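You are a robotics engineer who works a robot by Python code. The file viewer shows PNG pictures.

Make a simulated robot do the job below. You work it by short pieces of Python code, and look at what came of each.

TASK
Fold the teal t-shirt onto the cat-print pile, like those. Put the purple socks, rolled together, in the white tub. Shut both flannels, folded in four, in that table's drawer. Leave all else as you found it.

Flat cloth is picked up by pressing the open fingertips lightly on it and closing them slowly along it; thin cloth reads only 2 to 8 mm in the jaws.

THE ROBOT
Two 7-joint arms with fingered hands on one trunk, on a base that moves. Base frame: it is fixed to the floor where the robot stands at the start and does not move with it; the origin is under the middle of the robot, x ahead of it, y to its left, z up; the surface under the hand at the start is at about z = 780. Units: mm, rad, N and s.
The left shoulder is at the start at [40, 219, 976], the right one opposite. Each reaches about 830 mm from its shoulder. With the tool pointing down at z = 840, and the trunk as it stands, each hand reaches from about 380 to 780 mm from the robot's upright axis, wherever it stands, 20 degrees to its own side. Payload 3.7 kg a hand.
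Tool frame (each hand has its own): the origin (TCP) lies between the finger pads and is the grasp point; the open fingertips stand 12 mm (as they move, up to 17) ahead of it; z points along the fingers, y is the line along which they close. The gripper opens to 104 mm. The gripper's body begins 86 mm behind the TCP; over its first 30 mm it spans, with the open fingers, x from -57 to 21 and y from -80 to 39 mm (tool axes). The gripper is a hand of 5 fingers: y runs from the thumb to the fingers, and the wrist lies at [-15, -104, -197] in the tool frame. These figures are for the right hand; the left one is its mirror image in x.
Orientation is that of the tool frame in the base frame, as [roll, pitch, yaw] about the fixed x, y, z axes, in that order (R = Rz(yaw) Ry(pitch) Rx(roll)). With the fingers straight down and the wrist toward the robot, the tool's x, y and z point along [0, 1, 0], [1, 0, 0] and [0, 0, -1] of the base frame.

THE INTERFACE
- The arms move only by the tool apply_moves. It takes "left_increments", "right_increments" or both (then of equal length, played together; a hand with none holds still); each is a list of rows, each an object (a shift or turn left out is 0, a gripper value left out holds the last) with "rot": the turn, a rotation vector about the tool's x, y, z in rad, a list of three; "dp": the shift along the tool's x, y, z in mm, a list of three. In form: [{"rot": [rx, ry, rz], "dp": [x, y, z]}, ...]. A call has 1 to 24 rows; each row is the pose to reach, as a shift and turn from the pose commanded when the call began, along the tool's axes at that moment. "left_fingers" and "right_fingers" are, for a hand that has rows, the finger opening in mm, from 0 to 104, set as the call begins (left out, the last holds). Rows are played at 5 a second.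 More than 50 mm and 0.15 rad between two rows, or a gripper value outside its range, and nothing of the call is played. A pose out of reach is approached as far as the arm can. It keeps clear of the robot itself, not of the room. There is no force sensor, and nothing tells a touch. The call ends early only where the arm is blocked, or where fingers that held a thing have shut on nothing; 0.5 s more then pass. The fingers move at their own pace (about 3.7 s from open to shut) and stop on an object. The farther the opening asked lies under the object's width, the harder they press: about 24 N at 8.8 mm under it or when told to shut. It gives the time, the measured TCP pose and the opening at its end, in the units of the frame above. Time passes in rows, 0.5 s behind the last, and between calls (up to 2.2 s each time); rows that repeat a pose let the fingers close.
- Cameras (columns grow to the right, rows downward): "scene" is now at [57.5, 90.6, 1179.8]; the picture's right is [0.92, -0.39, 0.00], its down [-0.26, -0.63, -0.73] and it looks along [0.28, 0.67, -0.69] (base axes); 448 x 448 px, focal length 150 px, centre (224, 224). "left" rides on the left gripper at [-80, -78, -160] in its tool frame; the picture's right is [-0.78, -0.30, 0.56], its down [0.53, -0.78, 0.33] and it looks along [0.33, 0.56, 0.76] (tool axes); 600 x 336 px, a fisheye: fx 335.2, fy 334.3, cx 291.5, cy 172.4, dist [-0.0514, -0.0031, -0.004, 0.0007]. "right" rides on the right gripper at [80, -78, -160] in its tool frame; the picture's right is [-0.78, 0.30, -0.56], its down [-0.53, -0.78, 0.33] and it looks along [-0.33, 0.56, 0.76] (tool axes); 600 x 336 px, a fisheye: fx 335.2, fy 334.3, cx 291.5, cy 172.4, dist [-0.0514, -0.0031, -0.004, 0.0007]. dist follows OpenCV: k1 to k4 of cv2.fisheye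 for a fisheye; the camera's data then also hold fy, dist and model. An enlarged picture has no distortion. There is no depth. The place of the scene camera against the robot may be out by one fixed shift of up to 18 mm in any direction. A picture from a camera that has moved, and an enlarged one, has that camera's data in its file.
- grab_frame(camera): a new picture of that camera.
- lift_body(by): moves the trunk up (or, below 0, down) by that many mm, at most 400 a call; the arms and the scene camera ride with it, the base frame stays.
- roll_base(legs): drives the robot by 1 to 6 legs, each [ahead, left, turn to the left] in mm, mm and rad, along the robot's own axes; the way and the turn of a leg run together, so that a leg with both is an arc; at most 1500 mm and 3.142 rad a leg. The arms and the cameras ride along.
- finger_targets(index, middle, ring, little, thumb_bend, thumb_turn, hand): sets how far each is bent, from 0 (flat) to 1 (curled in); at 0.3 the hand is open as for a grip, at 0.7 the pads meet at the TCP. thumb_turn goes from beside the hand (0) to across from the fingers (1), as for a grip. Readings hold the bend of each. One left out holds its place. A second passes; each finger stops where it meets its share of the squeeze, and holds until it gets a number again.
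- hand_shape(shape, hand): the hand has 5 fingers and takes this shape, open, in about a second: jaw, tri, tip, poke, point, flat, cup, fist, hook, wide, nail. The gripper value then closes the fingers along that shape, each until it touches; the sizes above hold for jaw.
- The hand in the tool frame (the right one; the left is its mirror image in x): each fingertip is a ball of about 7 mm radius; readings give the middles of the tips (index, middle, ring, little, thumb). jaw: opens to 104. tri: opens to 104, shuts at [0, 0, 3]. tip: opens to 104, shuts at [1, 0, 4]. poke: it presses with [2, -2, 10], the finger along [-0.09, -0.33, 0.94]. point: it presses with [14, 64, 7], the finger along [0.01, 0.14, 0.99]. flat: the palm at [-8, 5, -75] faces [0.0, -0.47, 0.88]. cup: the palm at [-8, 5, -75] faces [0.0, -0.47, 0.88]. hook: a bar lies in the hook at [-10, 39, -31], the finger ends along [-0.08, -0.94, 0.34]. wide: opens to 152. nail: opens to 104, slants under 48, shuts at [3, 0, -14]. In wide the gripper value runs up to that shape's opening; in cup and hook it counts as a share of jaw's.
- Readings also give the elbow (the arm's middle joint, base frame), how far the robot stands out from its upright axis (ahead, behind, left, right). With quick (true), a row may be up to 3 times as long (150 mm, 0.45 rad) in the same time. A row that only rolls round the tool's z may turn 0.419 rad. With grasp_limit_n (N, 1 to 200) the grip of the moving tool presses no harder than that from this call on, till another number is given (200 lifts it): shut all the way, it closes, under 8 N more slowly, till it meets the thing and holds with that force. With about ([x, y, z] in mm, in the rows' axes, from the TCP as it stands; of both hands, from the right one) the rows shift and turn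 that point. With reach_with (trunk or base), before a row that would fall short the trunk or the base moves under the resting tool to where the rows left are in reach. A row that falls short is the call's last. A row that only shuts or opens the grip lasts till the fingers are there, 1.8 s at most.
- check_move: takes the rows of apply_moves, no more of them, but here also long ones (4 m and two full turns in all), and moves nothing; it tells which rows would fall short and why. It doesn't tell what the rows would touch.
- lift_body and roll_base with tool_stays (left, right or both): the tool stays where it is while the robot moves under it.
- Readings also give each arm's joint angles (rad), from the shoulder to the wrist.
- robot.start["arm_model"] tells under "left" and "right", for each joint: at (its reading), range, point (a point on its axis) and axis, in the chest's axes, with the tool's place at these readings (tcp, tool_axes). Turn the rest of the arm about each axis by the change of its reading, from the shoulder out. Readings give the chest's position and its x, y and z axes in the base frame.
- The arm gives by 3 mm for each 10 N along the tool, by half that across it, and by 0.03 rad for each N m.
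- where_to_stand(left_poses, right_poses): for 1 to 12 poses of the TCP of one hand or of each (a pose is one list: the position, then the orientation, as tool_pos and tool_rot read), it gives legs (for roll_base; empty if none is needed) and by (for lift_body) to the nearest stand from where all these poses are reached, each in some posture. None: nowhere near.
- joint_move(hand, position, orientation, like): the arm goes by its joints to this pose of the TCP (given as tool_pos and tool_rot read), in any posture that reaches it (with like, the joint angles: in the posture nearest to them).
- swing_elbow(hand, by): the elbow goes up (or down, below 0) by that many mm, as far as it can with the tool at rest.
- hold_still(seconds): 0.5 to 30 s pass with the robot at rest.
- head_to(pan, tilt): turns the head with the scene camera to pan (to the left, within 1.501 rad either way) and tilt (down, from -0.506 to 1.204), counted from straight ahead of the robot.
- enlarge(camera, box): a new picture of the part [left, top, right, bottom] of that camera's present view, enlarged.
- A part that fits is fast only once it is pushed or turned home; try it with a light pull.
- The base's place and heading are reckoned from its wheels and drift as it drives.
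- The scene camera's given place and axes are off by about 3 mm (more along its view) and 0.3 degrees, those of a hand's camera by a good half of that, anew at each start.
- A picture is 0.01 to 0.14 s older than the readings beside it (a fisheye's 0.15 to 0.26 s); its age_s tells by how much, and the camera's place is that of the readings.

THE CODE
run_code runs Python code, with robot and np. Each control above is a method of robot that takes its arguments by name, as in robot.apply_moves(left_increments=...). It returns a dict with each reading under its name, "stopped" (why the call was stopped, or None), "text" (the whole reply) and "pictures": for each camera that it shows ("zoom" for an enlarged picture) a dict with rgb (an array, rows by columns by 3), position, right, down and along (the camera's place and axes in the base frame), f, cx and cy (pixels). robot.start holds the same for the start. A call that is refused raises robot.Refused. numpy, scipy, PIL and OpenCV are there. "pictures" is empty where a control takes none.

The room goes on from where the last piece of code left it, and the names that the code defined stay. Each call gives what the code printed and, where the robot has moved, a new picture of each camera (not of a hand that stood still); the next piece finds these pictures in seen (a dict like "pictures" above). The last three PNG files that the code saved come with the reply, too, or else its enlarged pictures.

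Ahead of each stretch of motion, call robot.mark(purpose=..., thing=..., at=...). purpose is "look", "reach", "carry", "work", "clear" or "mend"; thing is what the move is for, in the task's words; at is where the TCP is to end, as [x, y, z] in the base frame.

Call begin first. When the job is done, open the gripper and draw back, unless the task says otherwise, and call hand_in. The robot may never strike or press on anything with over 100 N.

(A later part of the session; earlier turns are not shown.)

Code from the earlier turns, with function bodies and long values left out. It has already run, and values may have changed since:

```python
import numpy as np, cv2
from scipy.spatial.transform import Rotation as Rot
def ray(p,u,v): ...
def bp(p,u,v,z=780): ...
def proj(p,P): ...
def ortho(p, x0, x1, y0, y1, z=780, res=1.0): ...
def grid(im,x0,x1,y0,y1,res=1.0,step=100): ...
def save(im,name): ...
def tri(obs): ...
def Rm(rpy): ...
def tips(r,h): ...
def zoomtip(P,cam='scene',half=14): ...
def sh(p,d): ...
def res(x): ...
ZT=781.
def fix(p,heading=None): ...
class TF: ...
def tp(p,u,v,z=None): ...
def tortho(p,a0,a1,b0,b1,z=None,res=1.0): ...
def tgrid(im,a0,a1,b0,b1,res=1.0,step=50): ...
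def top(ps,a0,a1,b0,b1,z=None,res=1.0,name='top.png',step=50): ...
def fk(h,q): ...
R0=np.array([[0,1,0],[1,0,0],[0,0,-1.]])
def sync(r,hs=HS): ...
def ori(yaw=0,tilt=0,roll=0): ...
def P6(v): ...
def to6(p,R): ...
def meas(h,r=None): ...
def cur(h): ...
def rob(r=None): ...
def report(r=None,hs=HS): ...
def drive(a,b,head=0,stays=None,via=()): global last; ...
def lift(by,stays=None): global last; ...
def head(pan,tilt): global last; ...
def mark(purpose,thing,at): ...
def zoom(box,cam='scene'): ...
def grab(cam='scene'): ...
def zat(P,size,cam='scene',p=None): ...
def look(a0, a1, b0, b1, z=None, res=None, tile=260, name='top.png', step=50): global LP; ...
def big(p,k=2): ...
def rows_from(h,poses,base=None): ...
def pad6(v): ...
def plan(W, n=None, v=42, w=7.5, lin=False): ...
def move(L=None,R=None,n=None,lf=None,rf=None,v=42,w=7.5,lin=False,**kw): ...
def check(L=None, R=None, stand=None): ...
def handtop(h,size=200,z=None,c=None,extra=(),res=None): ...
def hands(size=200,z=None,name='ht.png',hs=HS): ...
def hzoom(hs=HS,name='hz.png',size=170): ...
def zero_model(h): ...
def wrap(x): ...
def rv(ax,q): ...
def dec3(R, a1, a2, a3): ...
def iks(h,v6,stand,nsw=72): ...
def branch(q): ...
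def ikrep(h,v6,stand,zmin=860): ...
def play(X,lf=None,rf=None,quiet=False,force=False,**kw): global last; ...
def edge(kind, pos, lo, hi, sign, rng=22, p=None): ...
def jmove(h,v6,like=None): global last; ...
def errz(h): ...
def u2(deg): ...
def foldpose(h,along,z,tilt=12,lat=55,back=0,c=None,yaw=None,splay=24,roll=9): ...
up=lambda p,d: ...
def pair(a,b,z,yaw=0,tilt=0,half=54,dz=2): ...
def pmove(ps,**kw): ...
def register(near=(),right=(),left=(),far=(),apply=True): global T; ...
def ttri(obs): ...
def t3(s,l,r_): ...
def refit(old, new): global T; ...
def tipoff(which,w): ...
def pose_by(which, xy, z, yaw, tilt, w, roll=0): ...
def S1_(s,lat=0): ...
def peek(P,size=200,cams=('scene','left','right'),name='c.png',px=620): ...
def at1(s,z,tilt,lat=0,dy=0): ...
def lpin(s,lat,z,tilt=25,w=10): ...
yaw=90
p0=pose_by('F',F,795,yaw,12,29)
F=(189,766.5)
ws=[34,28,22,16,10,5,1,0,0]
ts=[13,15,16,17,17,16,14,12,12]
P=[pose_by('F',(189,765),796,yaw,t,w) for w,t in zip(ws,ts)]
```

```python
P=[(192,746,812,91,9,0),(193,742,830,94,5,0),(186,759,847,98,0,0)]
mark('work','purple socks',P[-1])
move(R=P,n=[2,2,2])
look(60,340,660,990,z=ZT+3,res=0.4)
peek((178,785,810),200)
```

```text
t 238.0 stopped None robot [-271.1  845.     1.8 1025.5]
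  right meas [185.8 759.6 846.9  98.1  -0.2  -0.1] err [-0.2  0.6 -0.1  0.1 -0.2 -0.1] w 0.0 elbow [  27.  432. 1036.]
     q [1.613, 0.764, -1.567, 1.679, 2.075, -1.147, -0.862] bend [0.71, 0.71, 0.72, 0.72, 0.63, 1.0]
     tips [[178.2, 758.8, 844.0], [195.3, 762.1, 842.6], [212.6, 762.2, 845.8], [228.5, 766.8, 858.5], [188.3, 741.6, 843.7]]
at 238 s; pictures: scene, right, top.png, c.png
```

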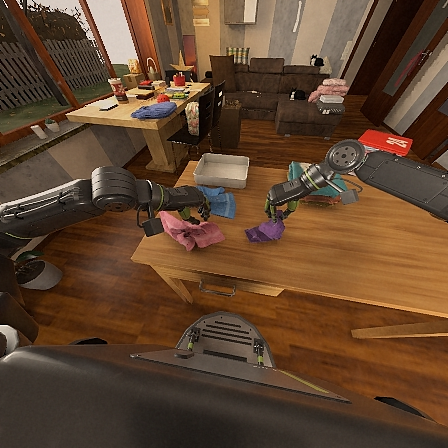

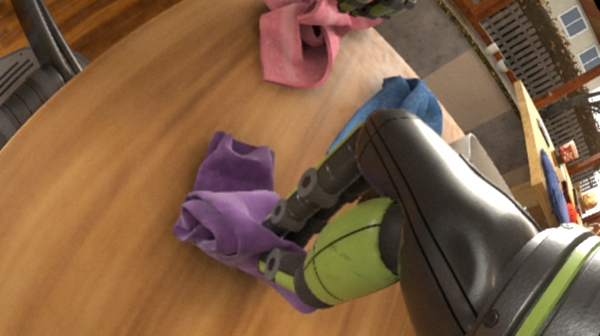

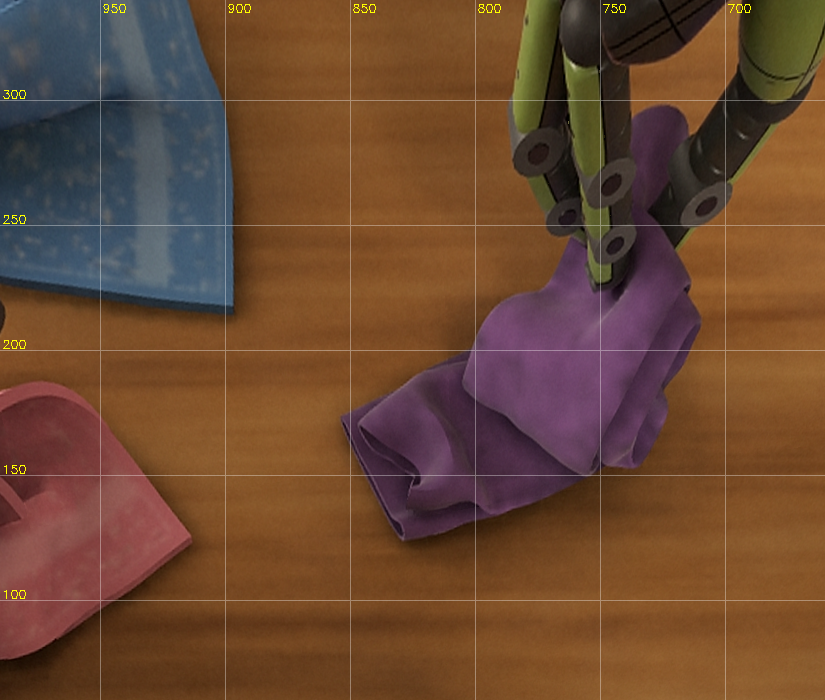

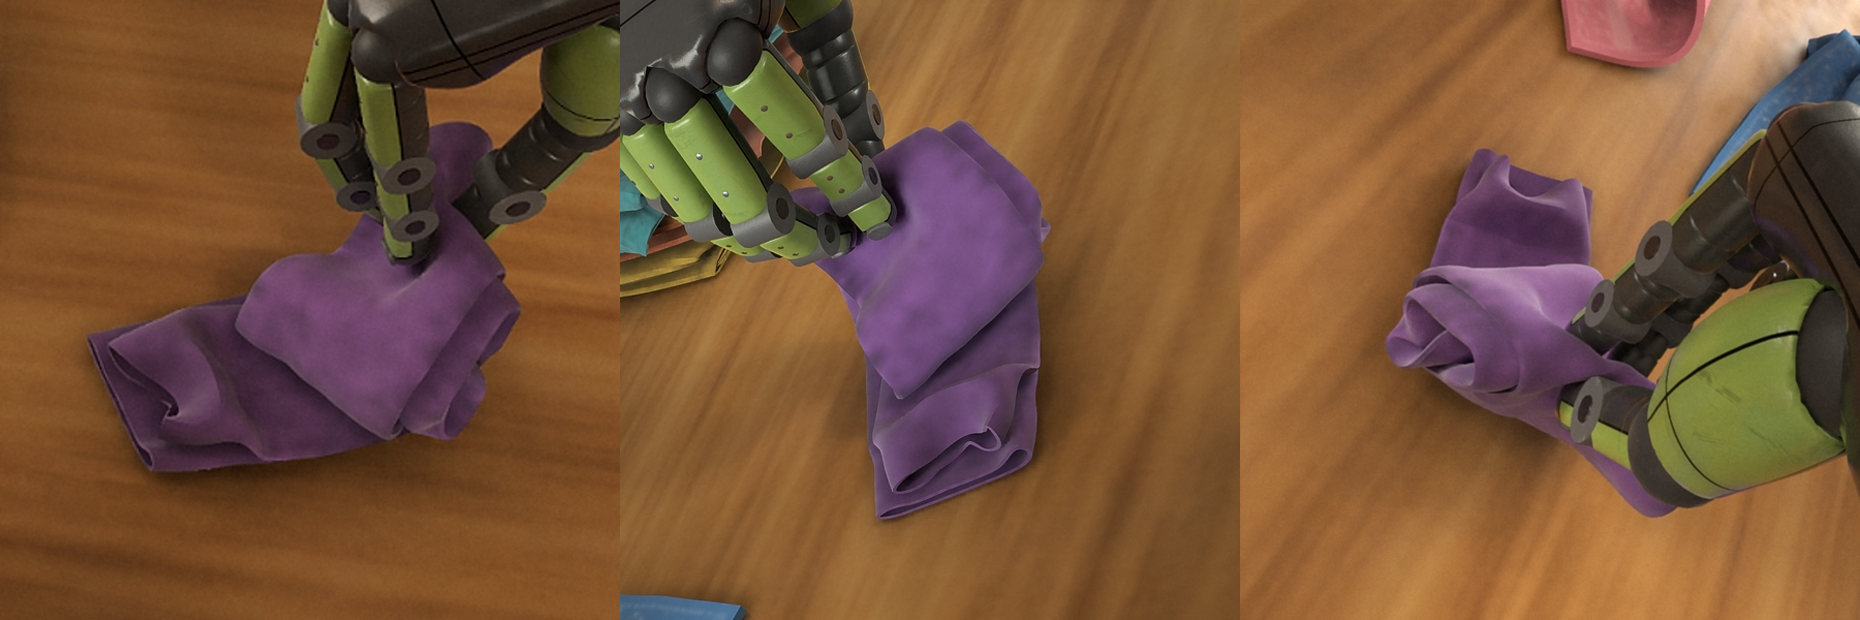

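```python
P=[(170,788,853,104,-5,0),(156,818,845,110,-9,0),(147,838,830,114,-9,0),(144,845,817,115,-4,0)]
mark('work','purple socks',P[-1])
move(R=P,n=[2,2,2,2])
look(60,340,700,990,z=ZT+8,res=0.4)
peek((155,815,800),200)
```

```text
t 240.1 stopped None robot [-271.1  845.     1.8 1025.8]
  right meas [144.9 845.1 817.  114.8  -4.3   0.2] err [ 0.9  0.1  0.  -0.2 -0.3  0.2] w 0.0 elbow [  70.  504. 1028.]
     q [1.58, 0.497, -1.593, 1.667, 2.012, -1.169, -0.897] bend [0.71, 0.71, 0.72, 0.72, 0.63, 1.0]
     tips [[139.3, 842.2, 814.1], [153.4, 849.9, 812.6], [169.9, 855.1, 815.8], [183.4, 864.9, 828.2], [151.7, 827.8, 815.7]]
at 241 s; pictures: scene, right, top.png, c.png
```

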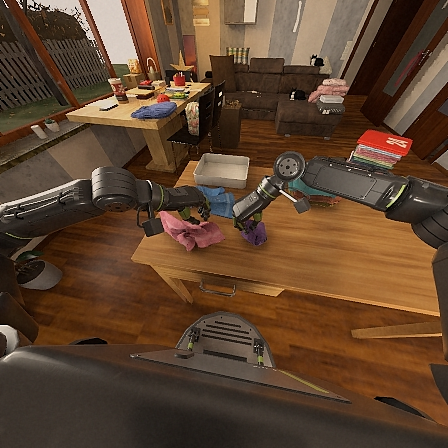

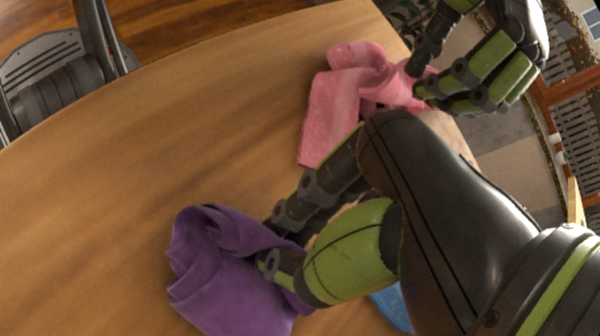

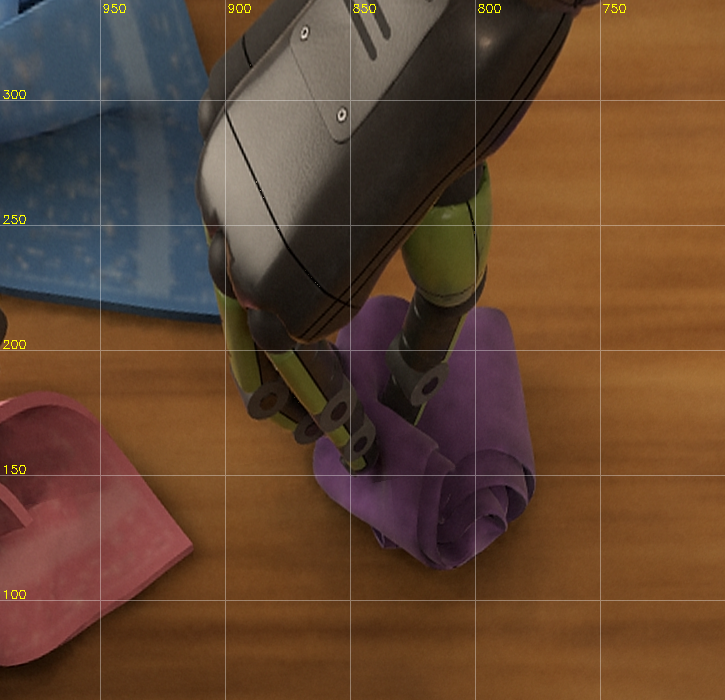

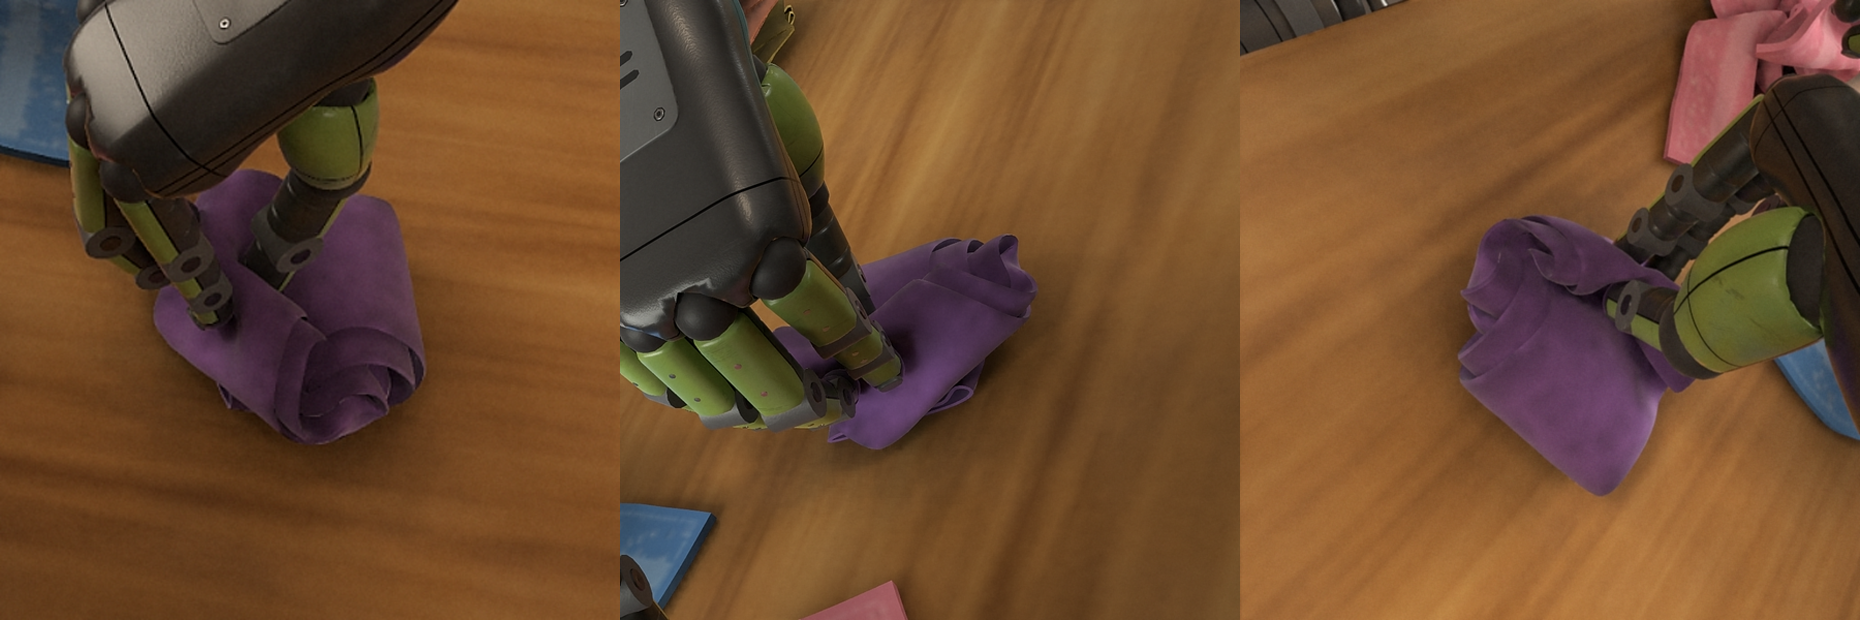

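```python
peek((150,822,800),125,px=660)
save(cv2.resize(zat((145,820,800),120,'scene')['rgb'],(1000,1000),interpolation=cv2.INTER_CUBIC),'s1.png')
```

```text
at 241 s; pictures: c.png, s1.png
```

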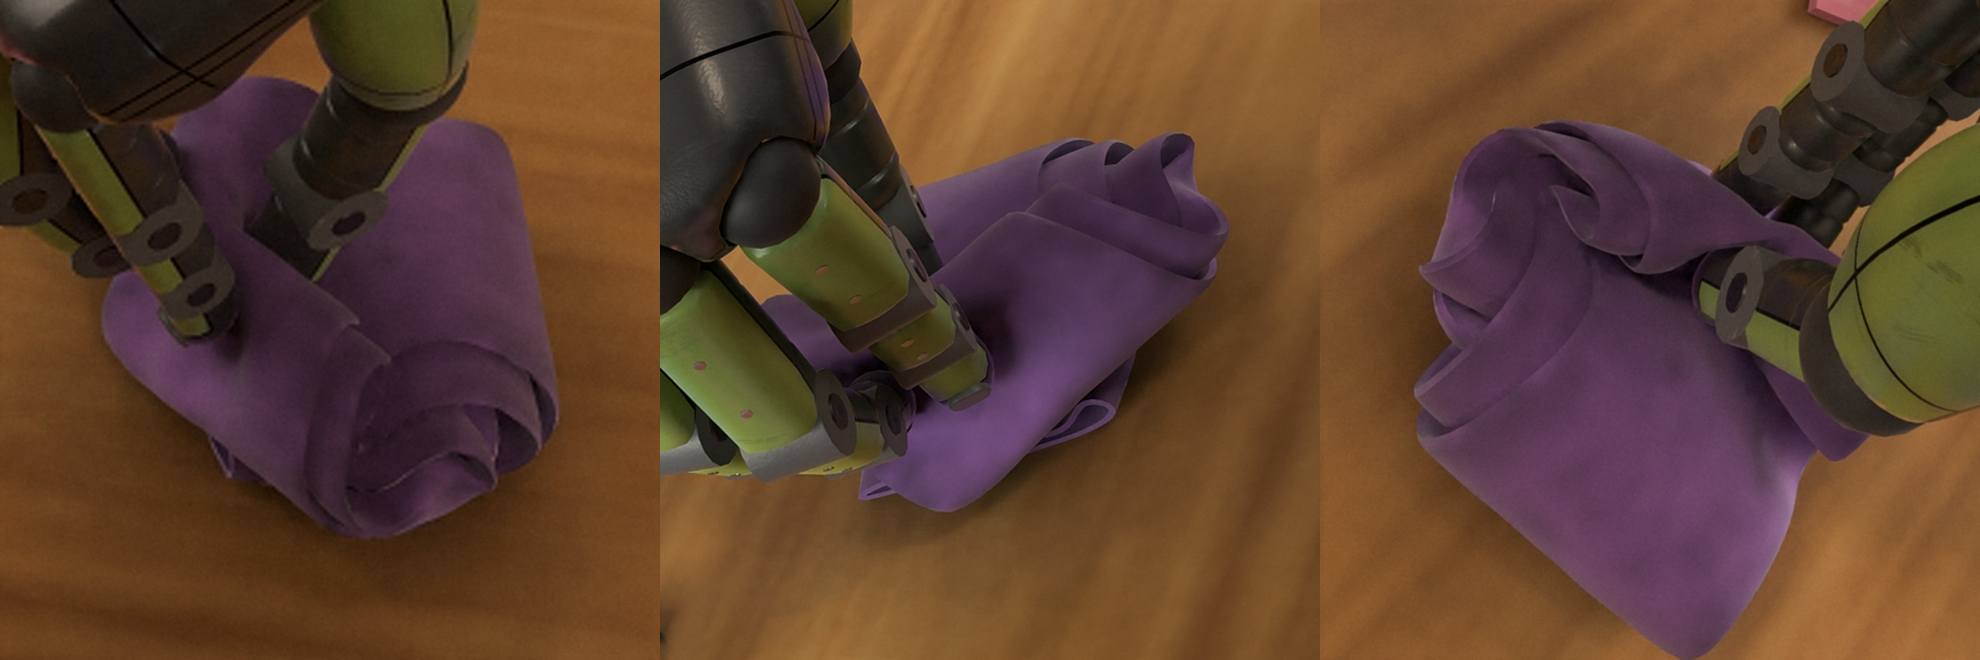

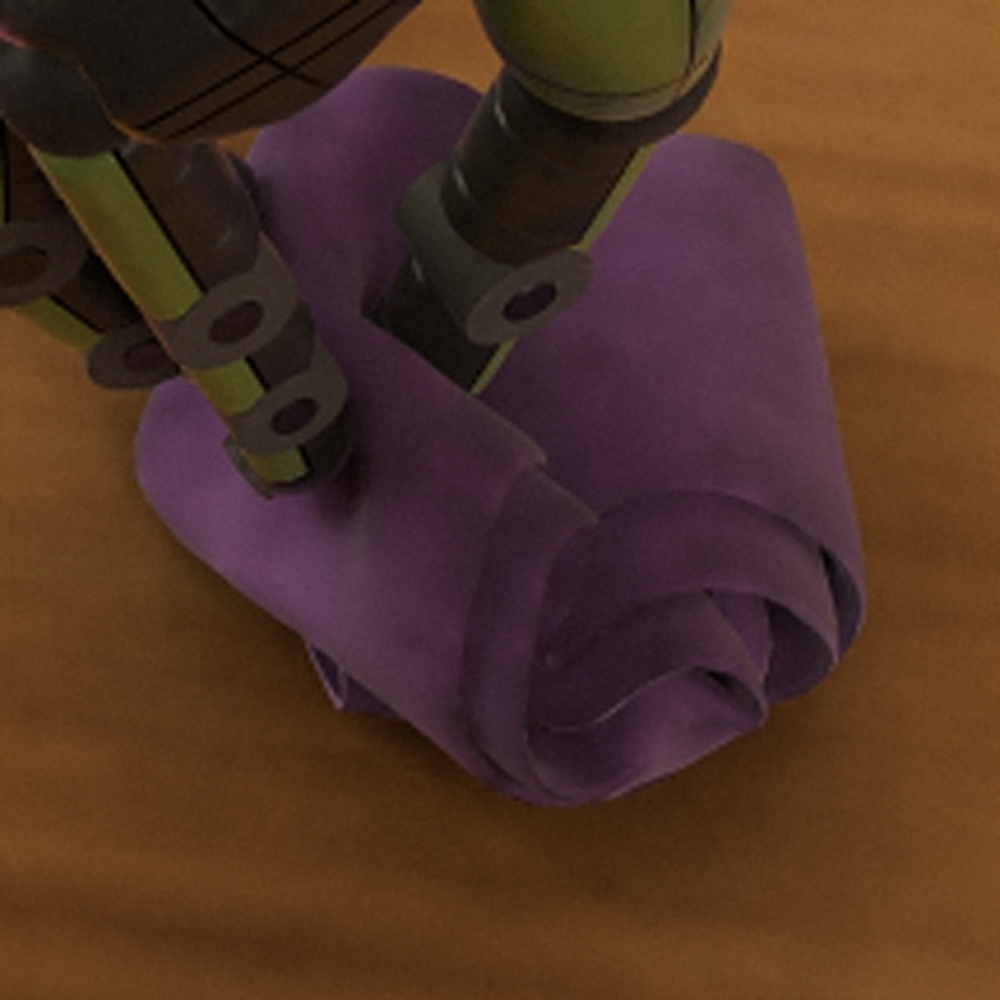

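```python
P=[(141,853,826,116,-8,0),(136,864,824,117,-8,0)]
mark('work','purple socks',P[-1])
move(R=P,n=[2,2])
peek((148,830,800),140,px=660)
```

```text
t 242.6 stopped None robot [-271.1  845.     1.8 1024. ]
  right meas [136.3 864.6 823.  117.   -8.3   0.2] err [ 0.3  0.6 -1.  -0.  -0.3  0.2] w 0.0 elbow [  78.  529. 1044.]
     q [1.639, 0.415, -1.628, 1.663, 1.998, -1.183, -0.843] bend [0.71, 0.71, 0.72, 0.72, 0.63, 1.0]
     tips [[131.0, 861.3, 820.2], [144.8, 869.4, 818.5], [160.9, 875.4, 821.9], [173.7, 886.5, 834.1], [143.8, 847.5, 823.0]]
at 243 s; pictures: scene, right, c.png
```

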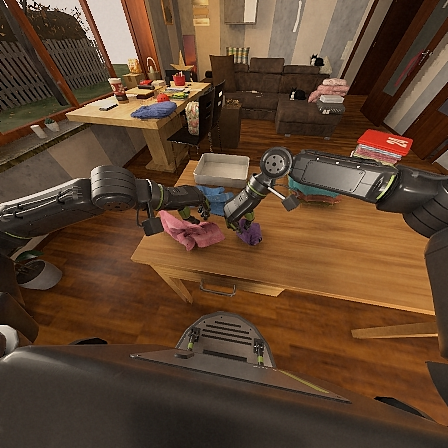

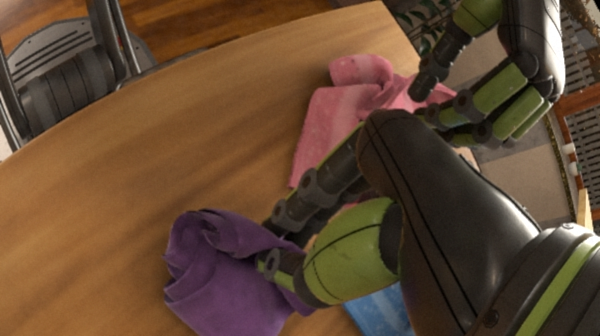

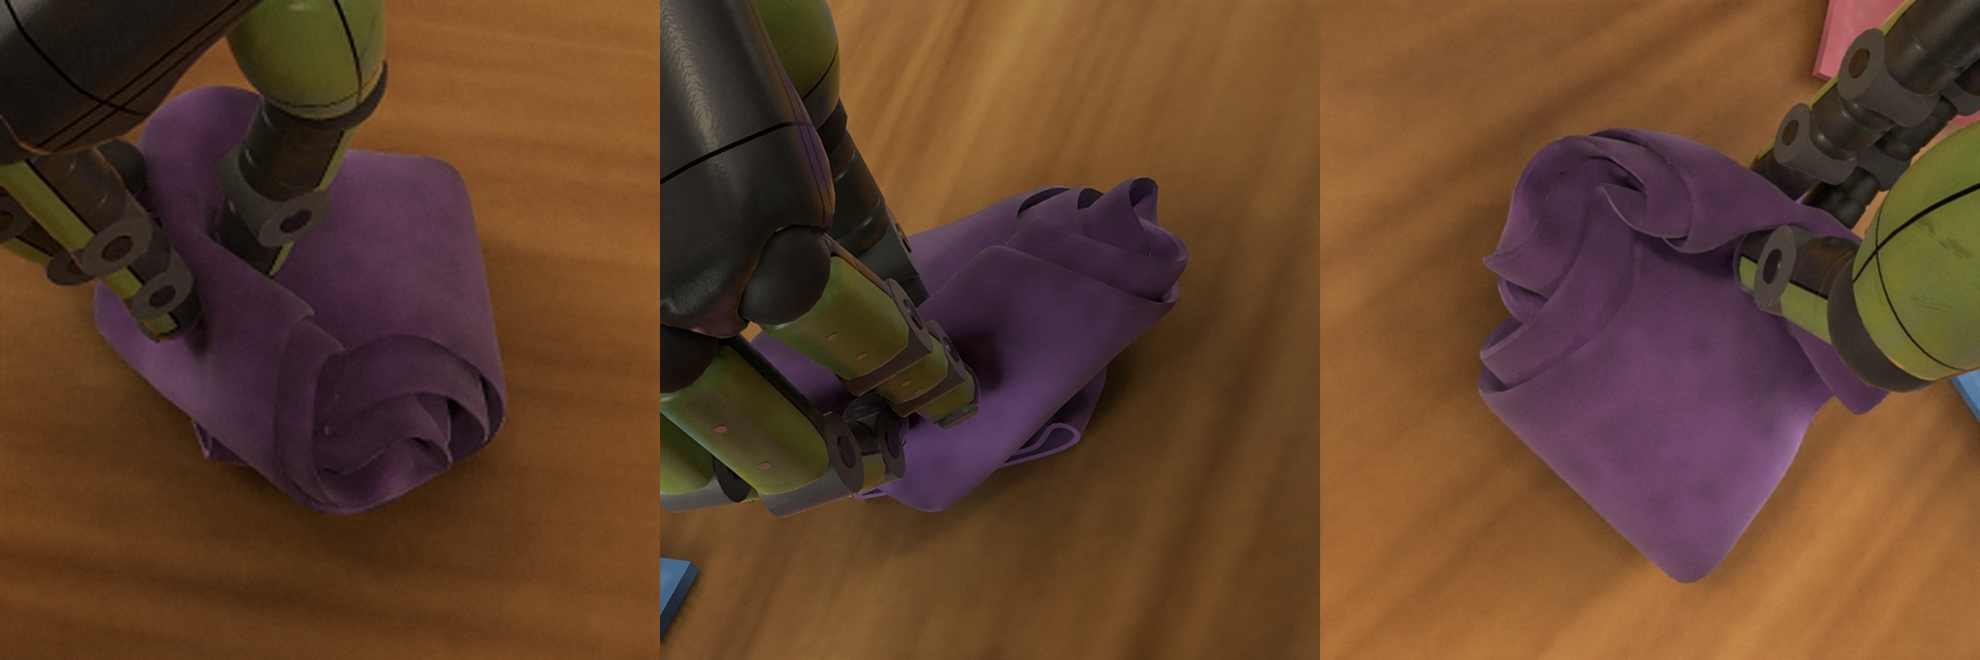

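```python
am=robot.start['arm_model']['right']
print(am)
for t in (-20,-30,-40,-50):
    r=check(None,[(136,864,845,117,t,0),(134,868,822,117,t,0)])
```

```text
{'at': [1.71967, 0.23143, -1.39923, 1.72526, -2.04884, 1.67988, -1.72439], 'range': [[-1.15192, 2.96706], [-0.40143, 2.56563], [-2.56563, 2.56563], [0.03491, 2.51327], [-2.86234, 2.86234], [-2.00713, 2.00713], [-3.00197, 3.00197]], 'point': [[39.6, -152.6, 0.3], [39.6, -221.1, 0.2], [131.2, -242.9, 13.9], [348.8, -274.8, 50.1], [372.9, -184.3, 70.4], [382.4, 11.3, 106.2], [415.8, 11.6, 62.5]], 'axis': [[0.0, -1.0, -0.002], [0.1488, 0.002, -0.9889], [0.9625, -0.2297, 0.1444], [-0.1854, -0.1681, 0.9682], [0.0478, 0.9826, 0.1798], [-0.7862, 0.148, -0.6], [0.6072, 0.005, -0.7945]], 'slides': [False, False, False, False, False, False, False], 'tcp': [488.1, 27.2, -90.3], 'tool_axes': [[-0.007, 1.0, 0.0009], [1.0, 0.007, 0.0068], [0.0068, 0.0009, -1.0]]}
every row is in reach
right fingertips at the last pose, as now bent (base frame): [[330.0, 679.0, 819.0], [340.0, 691.0, 817.0], [352.0, 703.0, 821.0], [358.0, 719.0, 832.0], [346.0, 671.0, 825.0]]
every row is in reach
right fingertips at the last pose, as now bent (base frame): [[331.0, 678.0, 819.0], [341.0, 690.0, 818.0], [352.0, 703.0, 821.0], [357.0, 720.0, 831.0], [345.0, 672.0, 828.0]]
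every row is in reach
right fingertips at the last pose, as now bent (base frame): [[331.0, 678.0, 819.0], [341.0, 690.0, 818.0], [352.0, 703.0, 821.0], [356.0, 721.0, 830.0], [344.0, 672.0, 831.0]]
every row is in reach
right fingertips at the last pose, as now bent (base frame): [[331.0, 678.0, 820.0], [342.0, 690.0, 818.0], [352.0, 703.0, 822.0], [355.0, 722.0, 828.0], [343.0, 674.0, 833.0]]
at 243 s; pictures: scene
```

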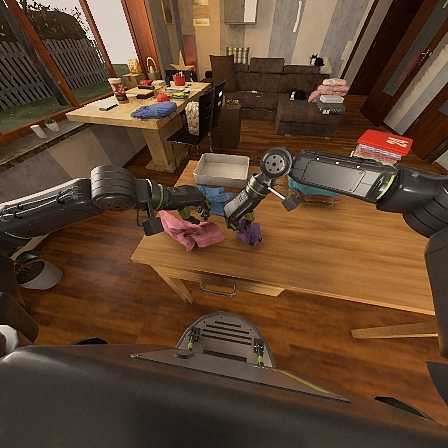

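```python
PL=[(116,1020,885,-46,12,0),(112,1050,895,-48,12,0),(112,1055,897,-48,12,0)]
P=[(140,855,838,116,-18,0),(142,850,843,115,-42,0),(139,857,826,115,-44,0)]
mark('work','purple socks',P[-1])
move(L=PL,R=P,n=[3,4,2])
peek((148,830,800),140,px=660)
```

```text
t 244.9 stopped None robot [-271.1  845.     1.8 1024.8]
  left meas [ 112.6 1055.9  896.4  -47.6   12.3    0. ] err [ 0.6  0.9 -0.6  0.4  0.3  0. ] w 8.5 elbow [-172. 1378. 1005.]
     q [1.154, 1.382, -0.944, 2.307, 1.614, -0.923, 0.058] bend [0.66, 0.66, 0.66, 0.66, 0.67, 1.0]
     tips [[116.1, 1042.5, 895.2], [129.1, 1053.5, 895.3], [140.9, 1065.4, 898.9], [151.9, 1076.3, 911.6], [104.6, 1064.8, 890.9]]
  right meas [139.7 857.9 825.6 114.9 -44.2  -0.1] err [ 0.7  0.9 -0.4 -0.1 -0.2 -0.1] w 0.0 elbow [  84.  636. 1109.]
     q [1.854, 0.07, -1.843, 1.607, 1.787, -1.426, -0.499] bend [0.71, 0.72, 0.72, 0.72, 0.63, 1.0]
     tips [[135.9, 853.2, 823.7], [149.8, 859.1, 822.1], [164.9, 867.6, 825.7], [175.3, 884.0, 833.2], [145.1, 843.8, 836.5]]
at 245 s; pictures: scene, right, left, c.png
```

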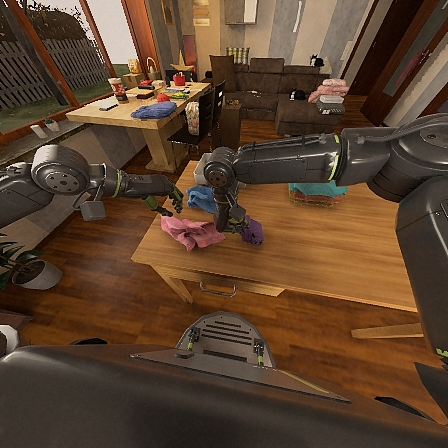

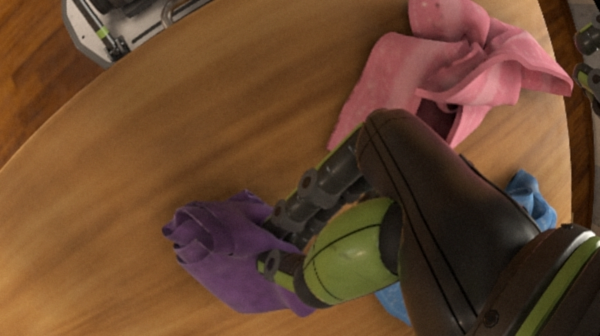

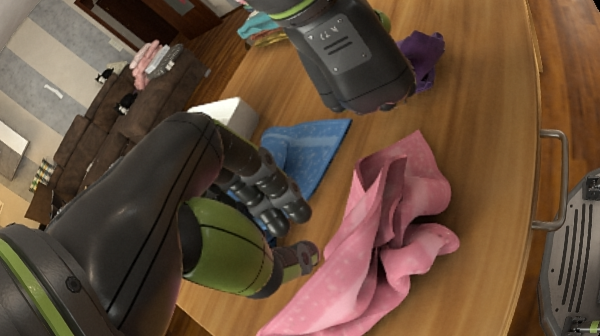

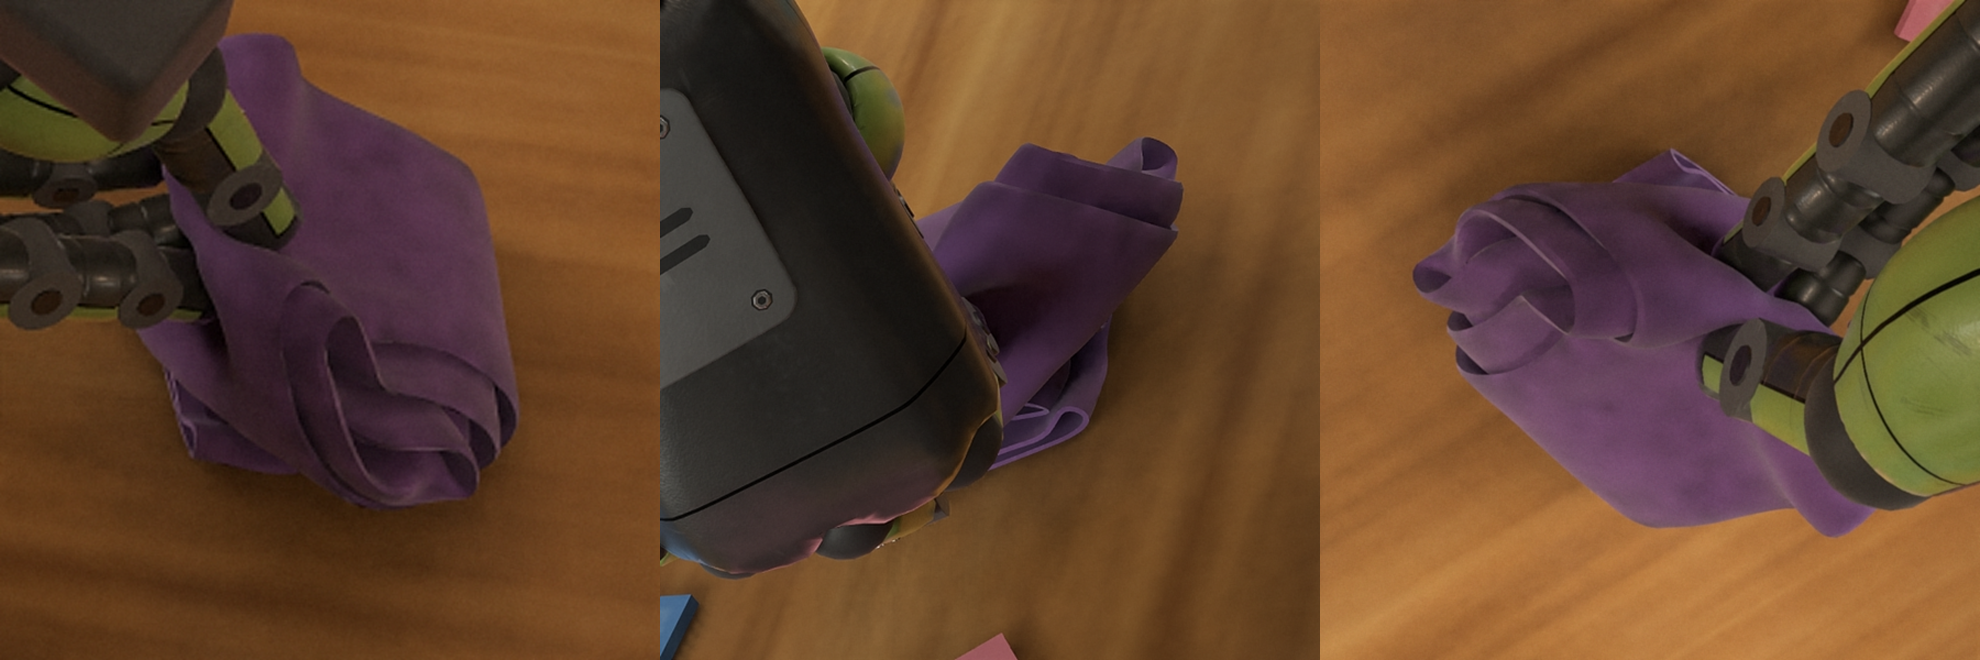

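```python
def thumbpose(xy,z,yaw,tilt,d=17.5):
    # thumb tip stands d behind the TCP while the thick roll is held
    R=Rot.from_euler('ZYX',[np.radians(yaw),-np.radians(tilt),0]).as_matrix()@R0
    p=np.array([xy[0],xy[1],z])-R@np.array([0,-d,3]); return (p[0],p[1],p[2],yaw,tilt,0)
th=(143.5,849)
P=[(137,861,813,116,-42,0),thumbpose(th,811,117,-18),thumbpose(th,805,117,10)]
mark('work','purple socks',P[-1])
move(R=P,n=[2,4,4],quiet=True)
P=[pose_by('T',th,804.5,117,t,w) for w,t in ((20,15),(24,17),(30,17),(34,17))]
move(R=P,n=[1]*4,rf=34,lin=True,quiet=True)
P=[pose_by('T',(145,845),832,114,15,34),pose_by('T',(156,808),842,106,12,34)]
mark('clear','purple socks',P[-1])
move(R=P,n=[2,2])
look(60,340,700,990,z=ZT+10,res=0.4)
peek((150,835,800),160,px=660)
```

```text
t 250.4 stopped None robot [-271.1  845.     1.8 1025. ]
  right meas [149.9 831.4 850.  106.   11.7   0.1] err [ 0.5  0.5 -0.1  0.  -0.3  0.1] w 30.8 elbow [  42.  453. 1012.]
     q [1.513, 0.682, -1.501, 1.71, 2.199, -1.047, -0.967] bend [0.56, 0.57, 0.57, 0.57, 0.59, 1.0]
     tips [[137.8, 852.6, 851.6], [153.6, 857.6, 851.1], [169.1, 863.0, 855.3], [185.2, 865.4, 868.1], [156.9, 808.2, 840.5]]
at 251 s; pictures: scene, right, top.png, c.png
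```

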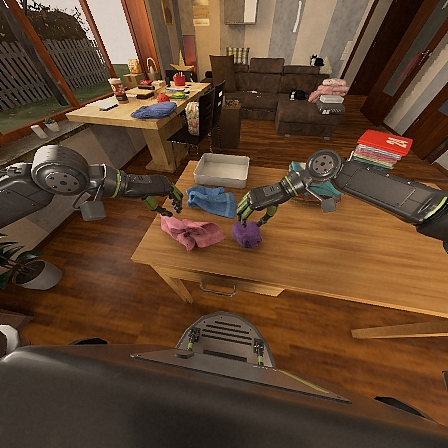

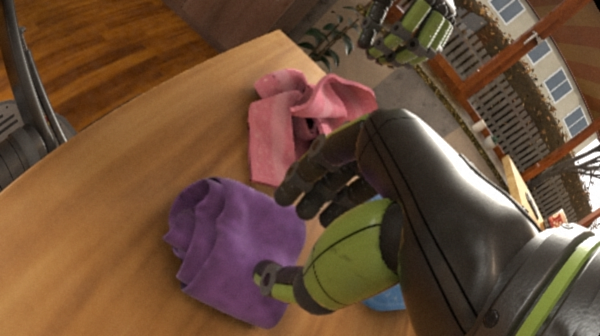

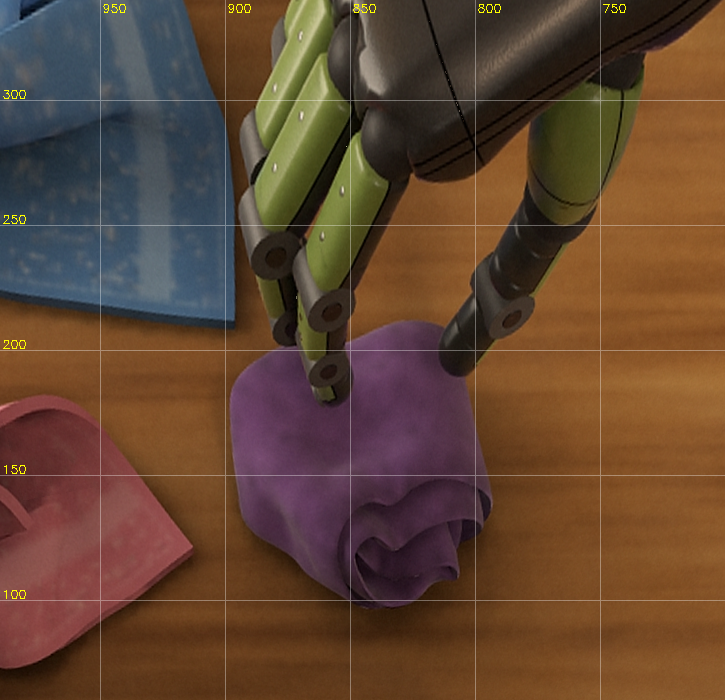

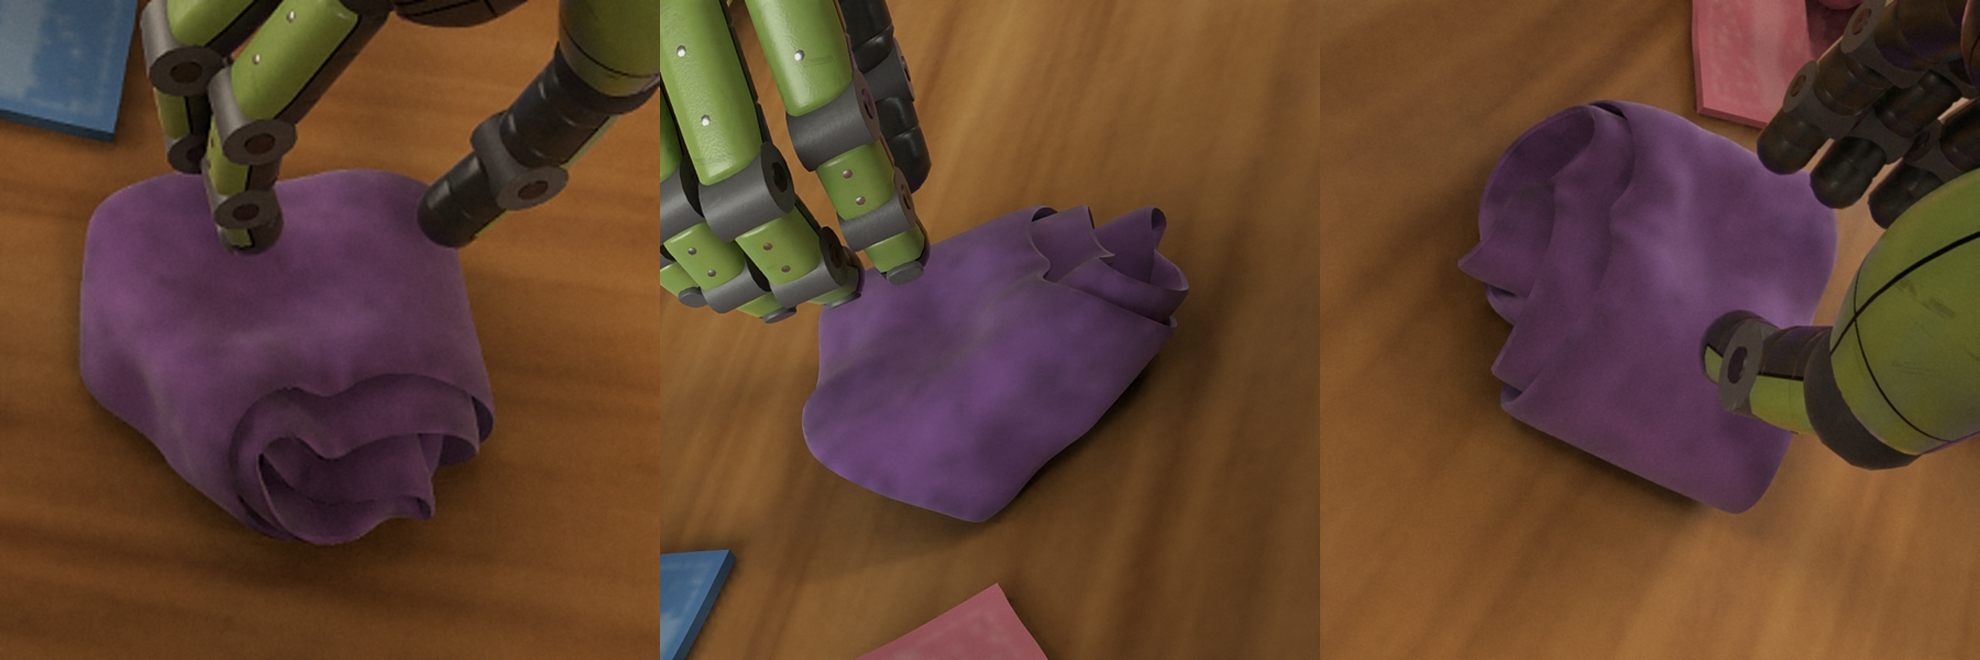

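```python
def enh(im,g=0.65):
    x=(im.astype(np.float32)/255); x=np.clip(x/np.percentile(x,99.5),0,1)**g
    x=(x*255).astype(np.uint8); b=cv2.GaussianBlur(x,(0,0),6); return cv2.addWeighted(x,1.8,b,-0.8,0)
a=zat((125,828,798),85,'scene')['rgb']; b=zat((125,828,798),95,'right')['rgb']
save(np.hstack([enh(cv2.resize(a,(950,950),interpolation=cv2.INTER_CUBIC)),enh(cv2.resize(b,(950,950),interpolation=cv2.INTER_CUBIC))]),'s1.png')
c=zat((150,850,798),130,'left')['rgb']; save(enh(cv2.resize(c,(900,900),interpolation=cv2.INTER_CUBIC)),'s2.png')
```

```text
at 251 s; pictures: s1.png, s2.png
```

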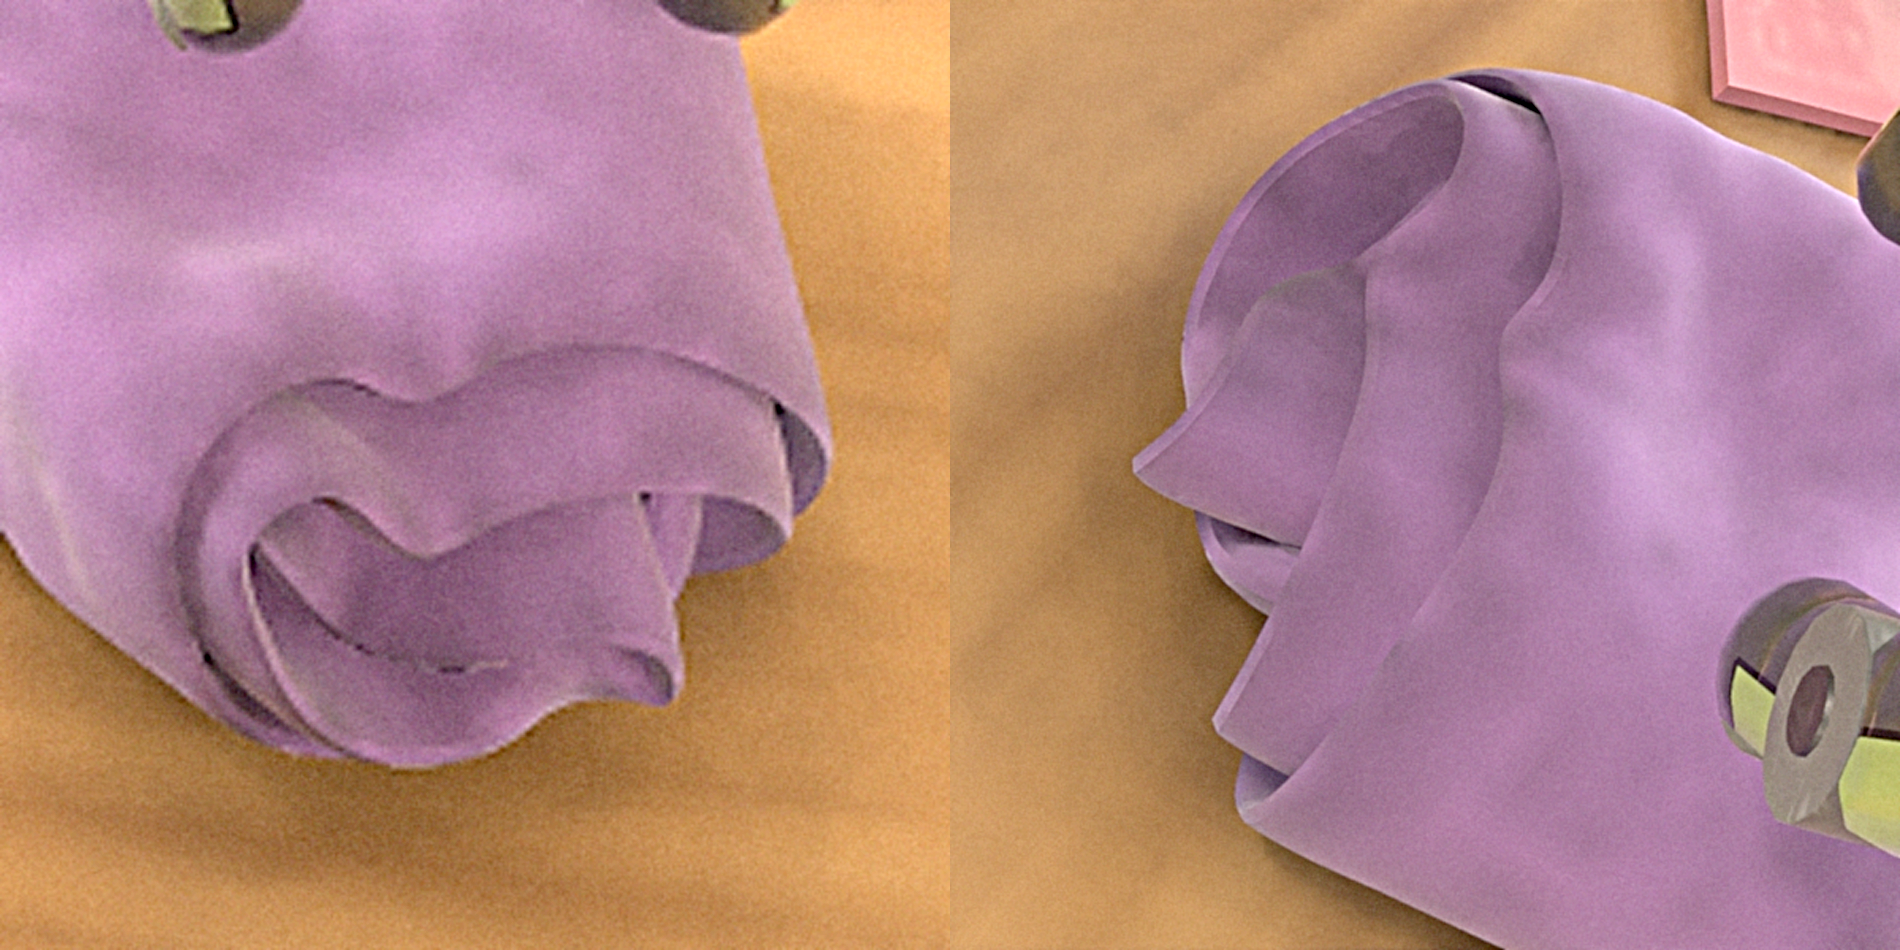

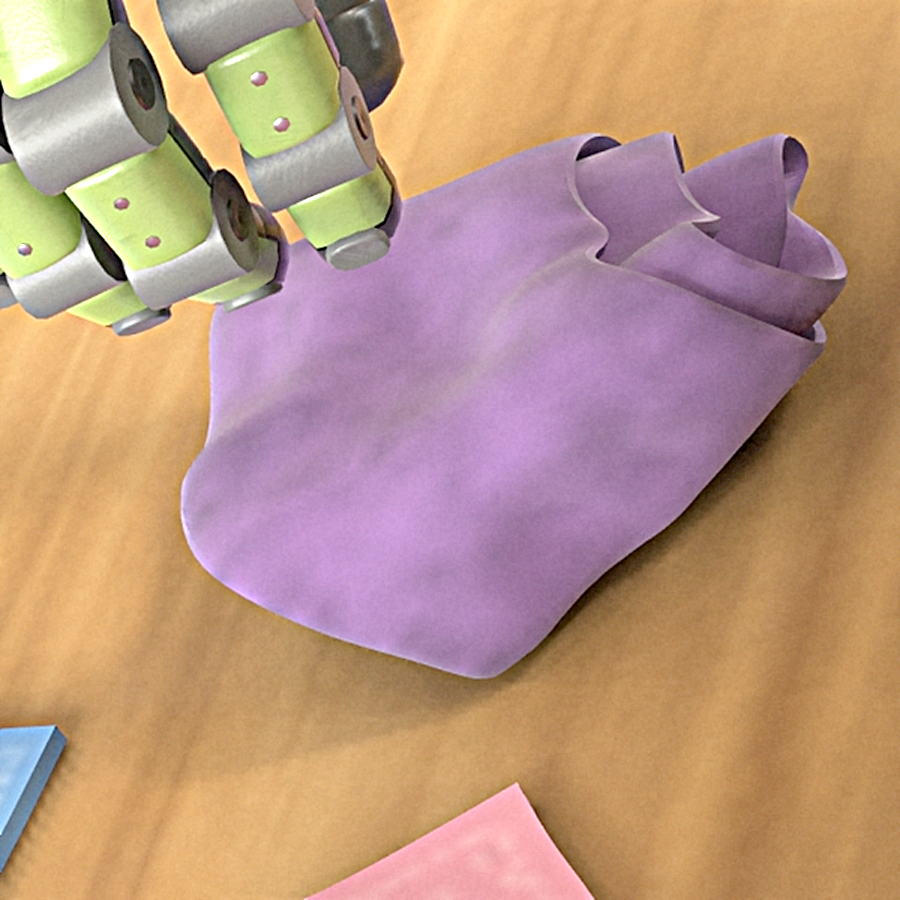

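```python
for w in (104,96,80,60,40,30,20): print(w,tipoff('T',w),tipoff('F',w))
yaw=115
th=(156.5,791.5)
p0=pose_by('T',th,790,yaw,2,96); print(p0)
mark('reach','purple socks',p0)
move(R=[up(p0,45),up(p0,22)],n=[7,4],rf=96)
look(60,340,700,990,z=ZT+10,res=0.4)
hands(220,ZT+8,hs=('right',))
```

```text
104 [  0. -60.   3.] [ 0.  60.   3.5]
96 [  0. -56.   3.] [ 0.  56.   3.5]
80 [  0. -48.   3.] [ 0.  48.   3.5]
60 [  0. -38.   3.] [ 0.  38.   3.5]
40 [  0. -28.   3.] [ 0.  28.   3.5]
30 [  0. -23.   3.] [ 0.  23.   3.5]
20 [  0. -18.   3.] [ 0.  18.   3.5]
(np.float64(132.89204190348914), np.float64(842.1274295170672), np.float64(794.9525442963974), 115, 2, 0)
t 253.3 stopped None robot [-271.1  845.     1.8 1024.9]
  right meas [133.4 843.1 816.3 114.8   2.1   0.3] err [ 0.5  0.9 -0.7 -0.2  0.1  0.3] w 95.9 elbow [  61.  486. 1014.]
     q [1.531, 0.564, -1.564, 1.702, 2.082, -1.127, -0.963] bend [0.33, 0.33, 0.33, 0.33, 0.33, 0.98]
     tips [[104.8, 891.1, 813.9], [120.3, 897.6, 814.1], [135.3, 903.9, 818.7], [150.1, 909.0, 836.0], [157.1, 792.3, 810.6]]
at 253 s; pictures: scene, right, top.png, ht.png
```

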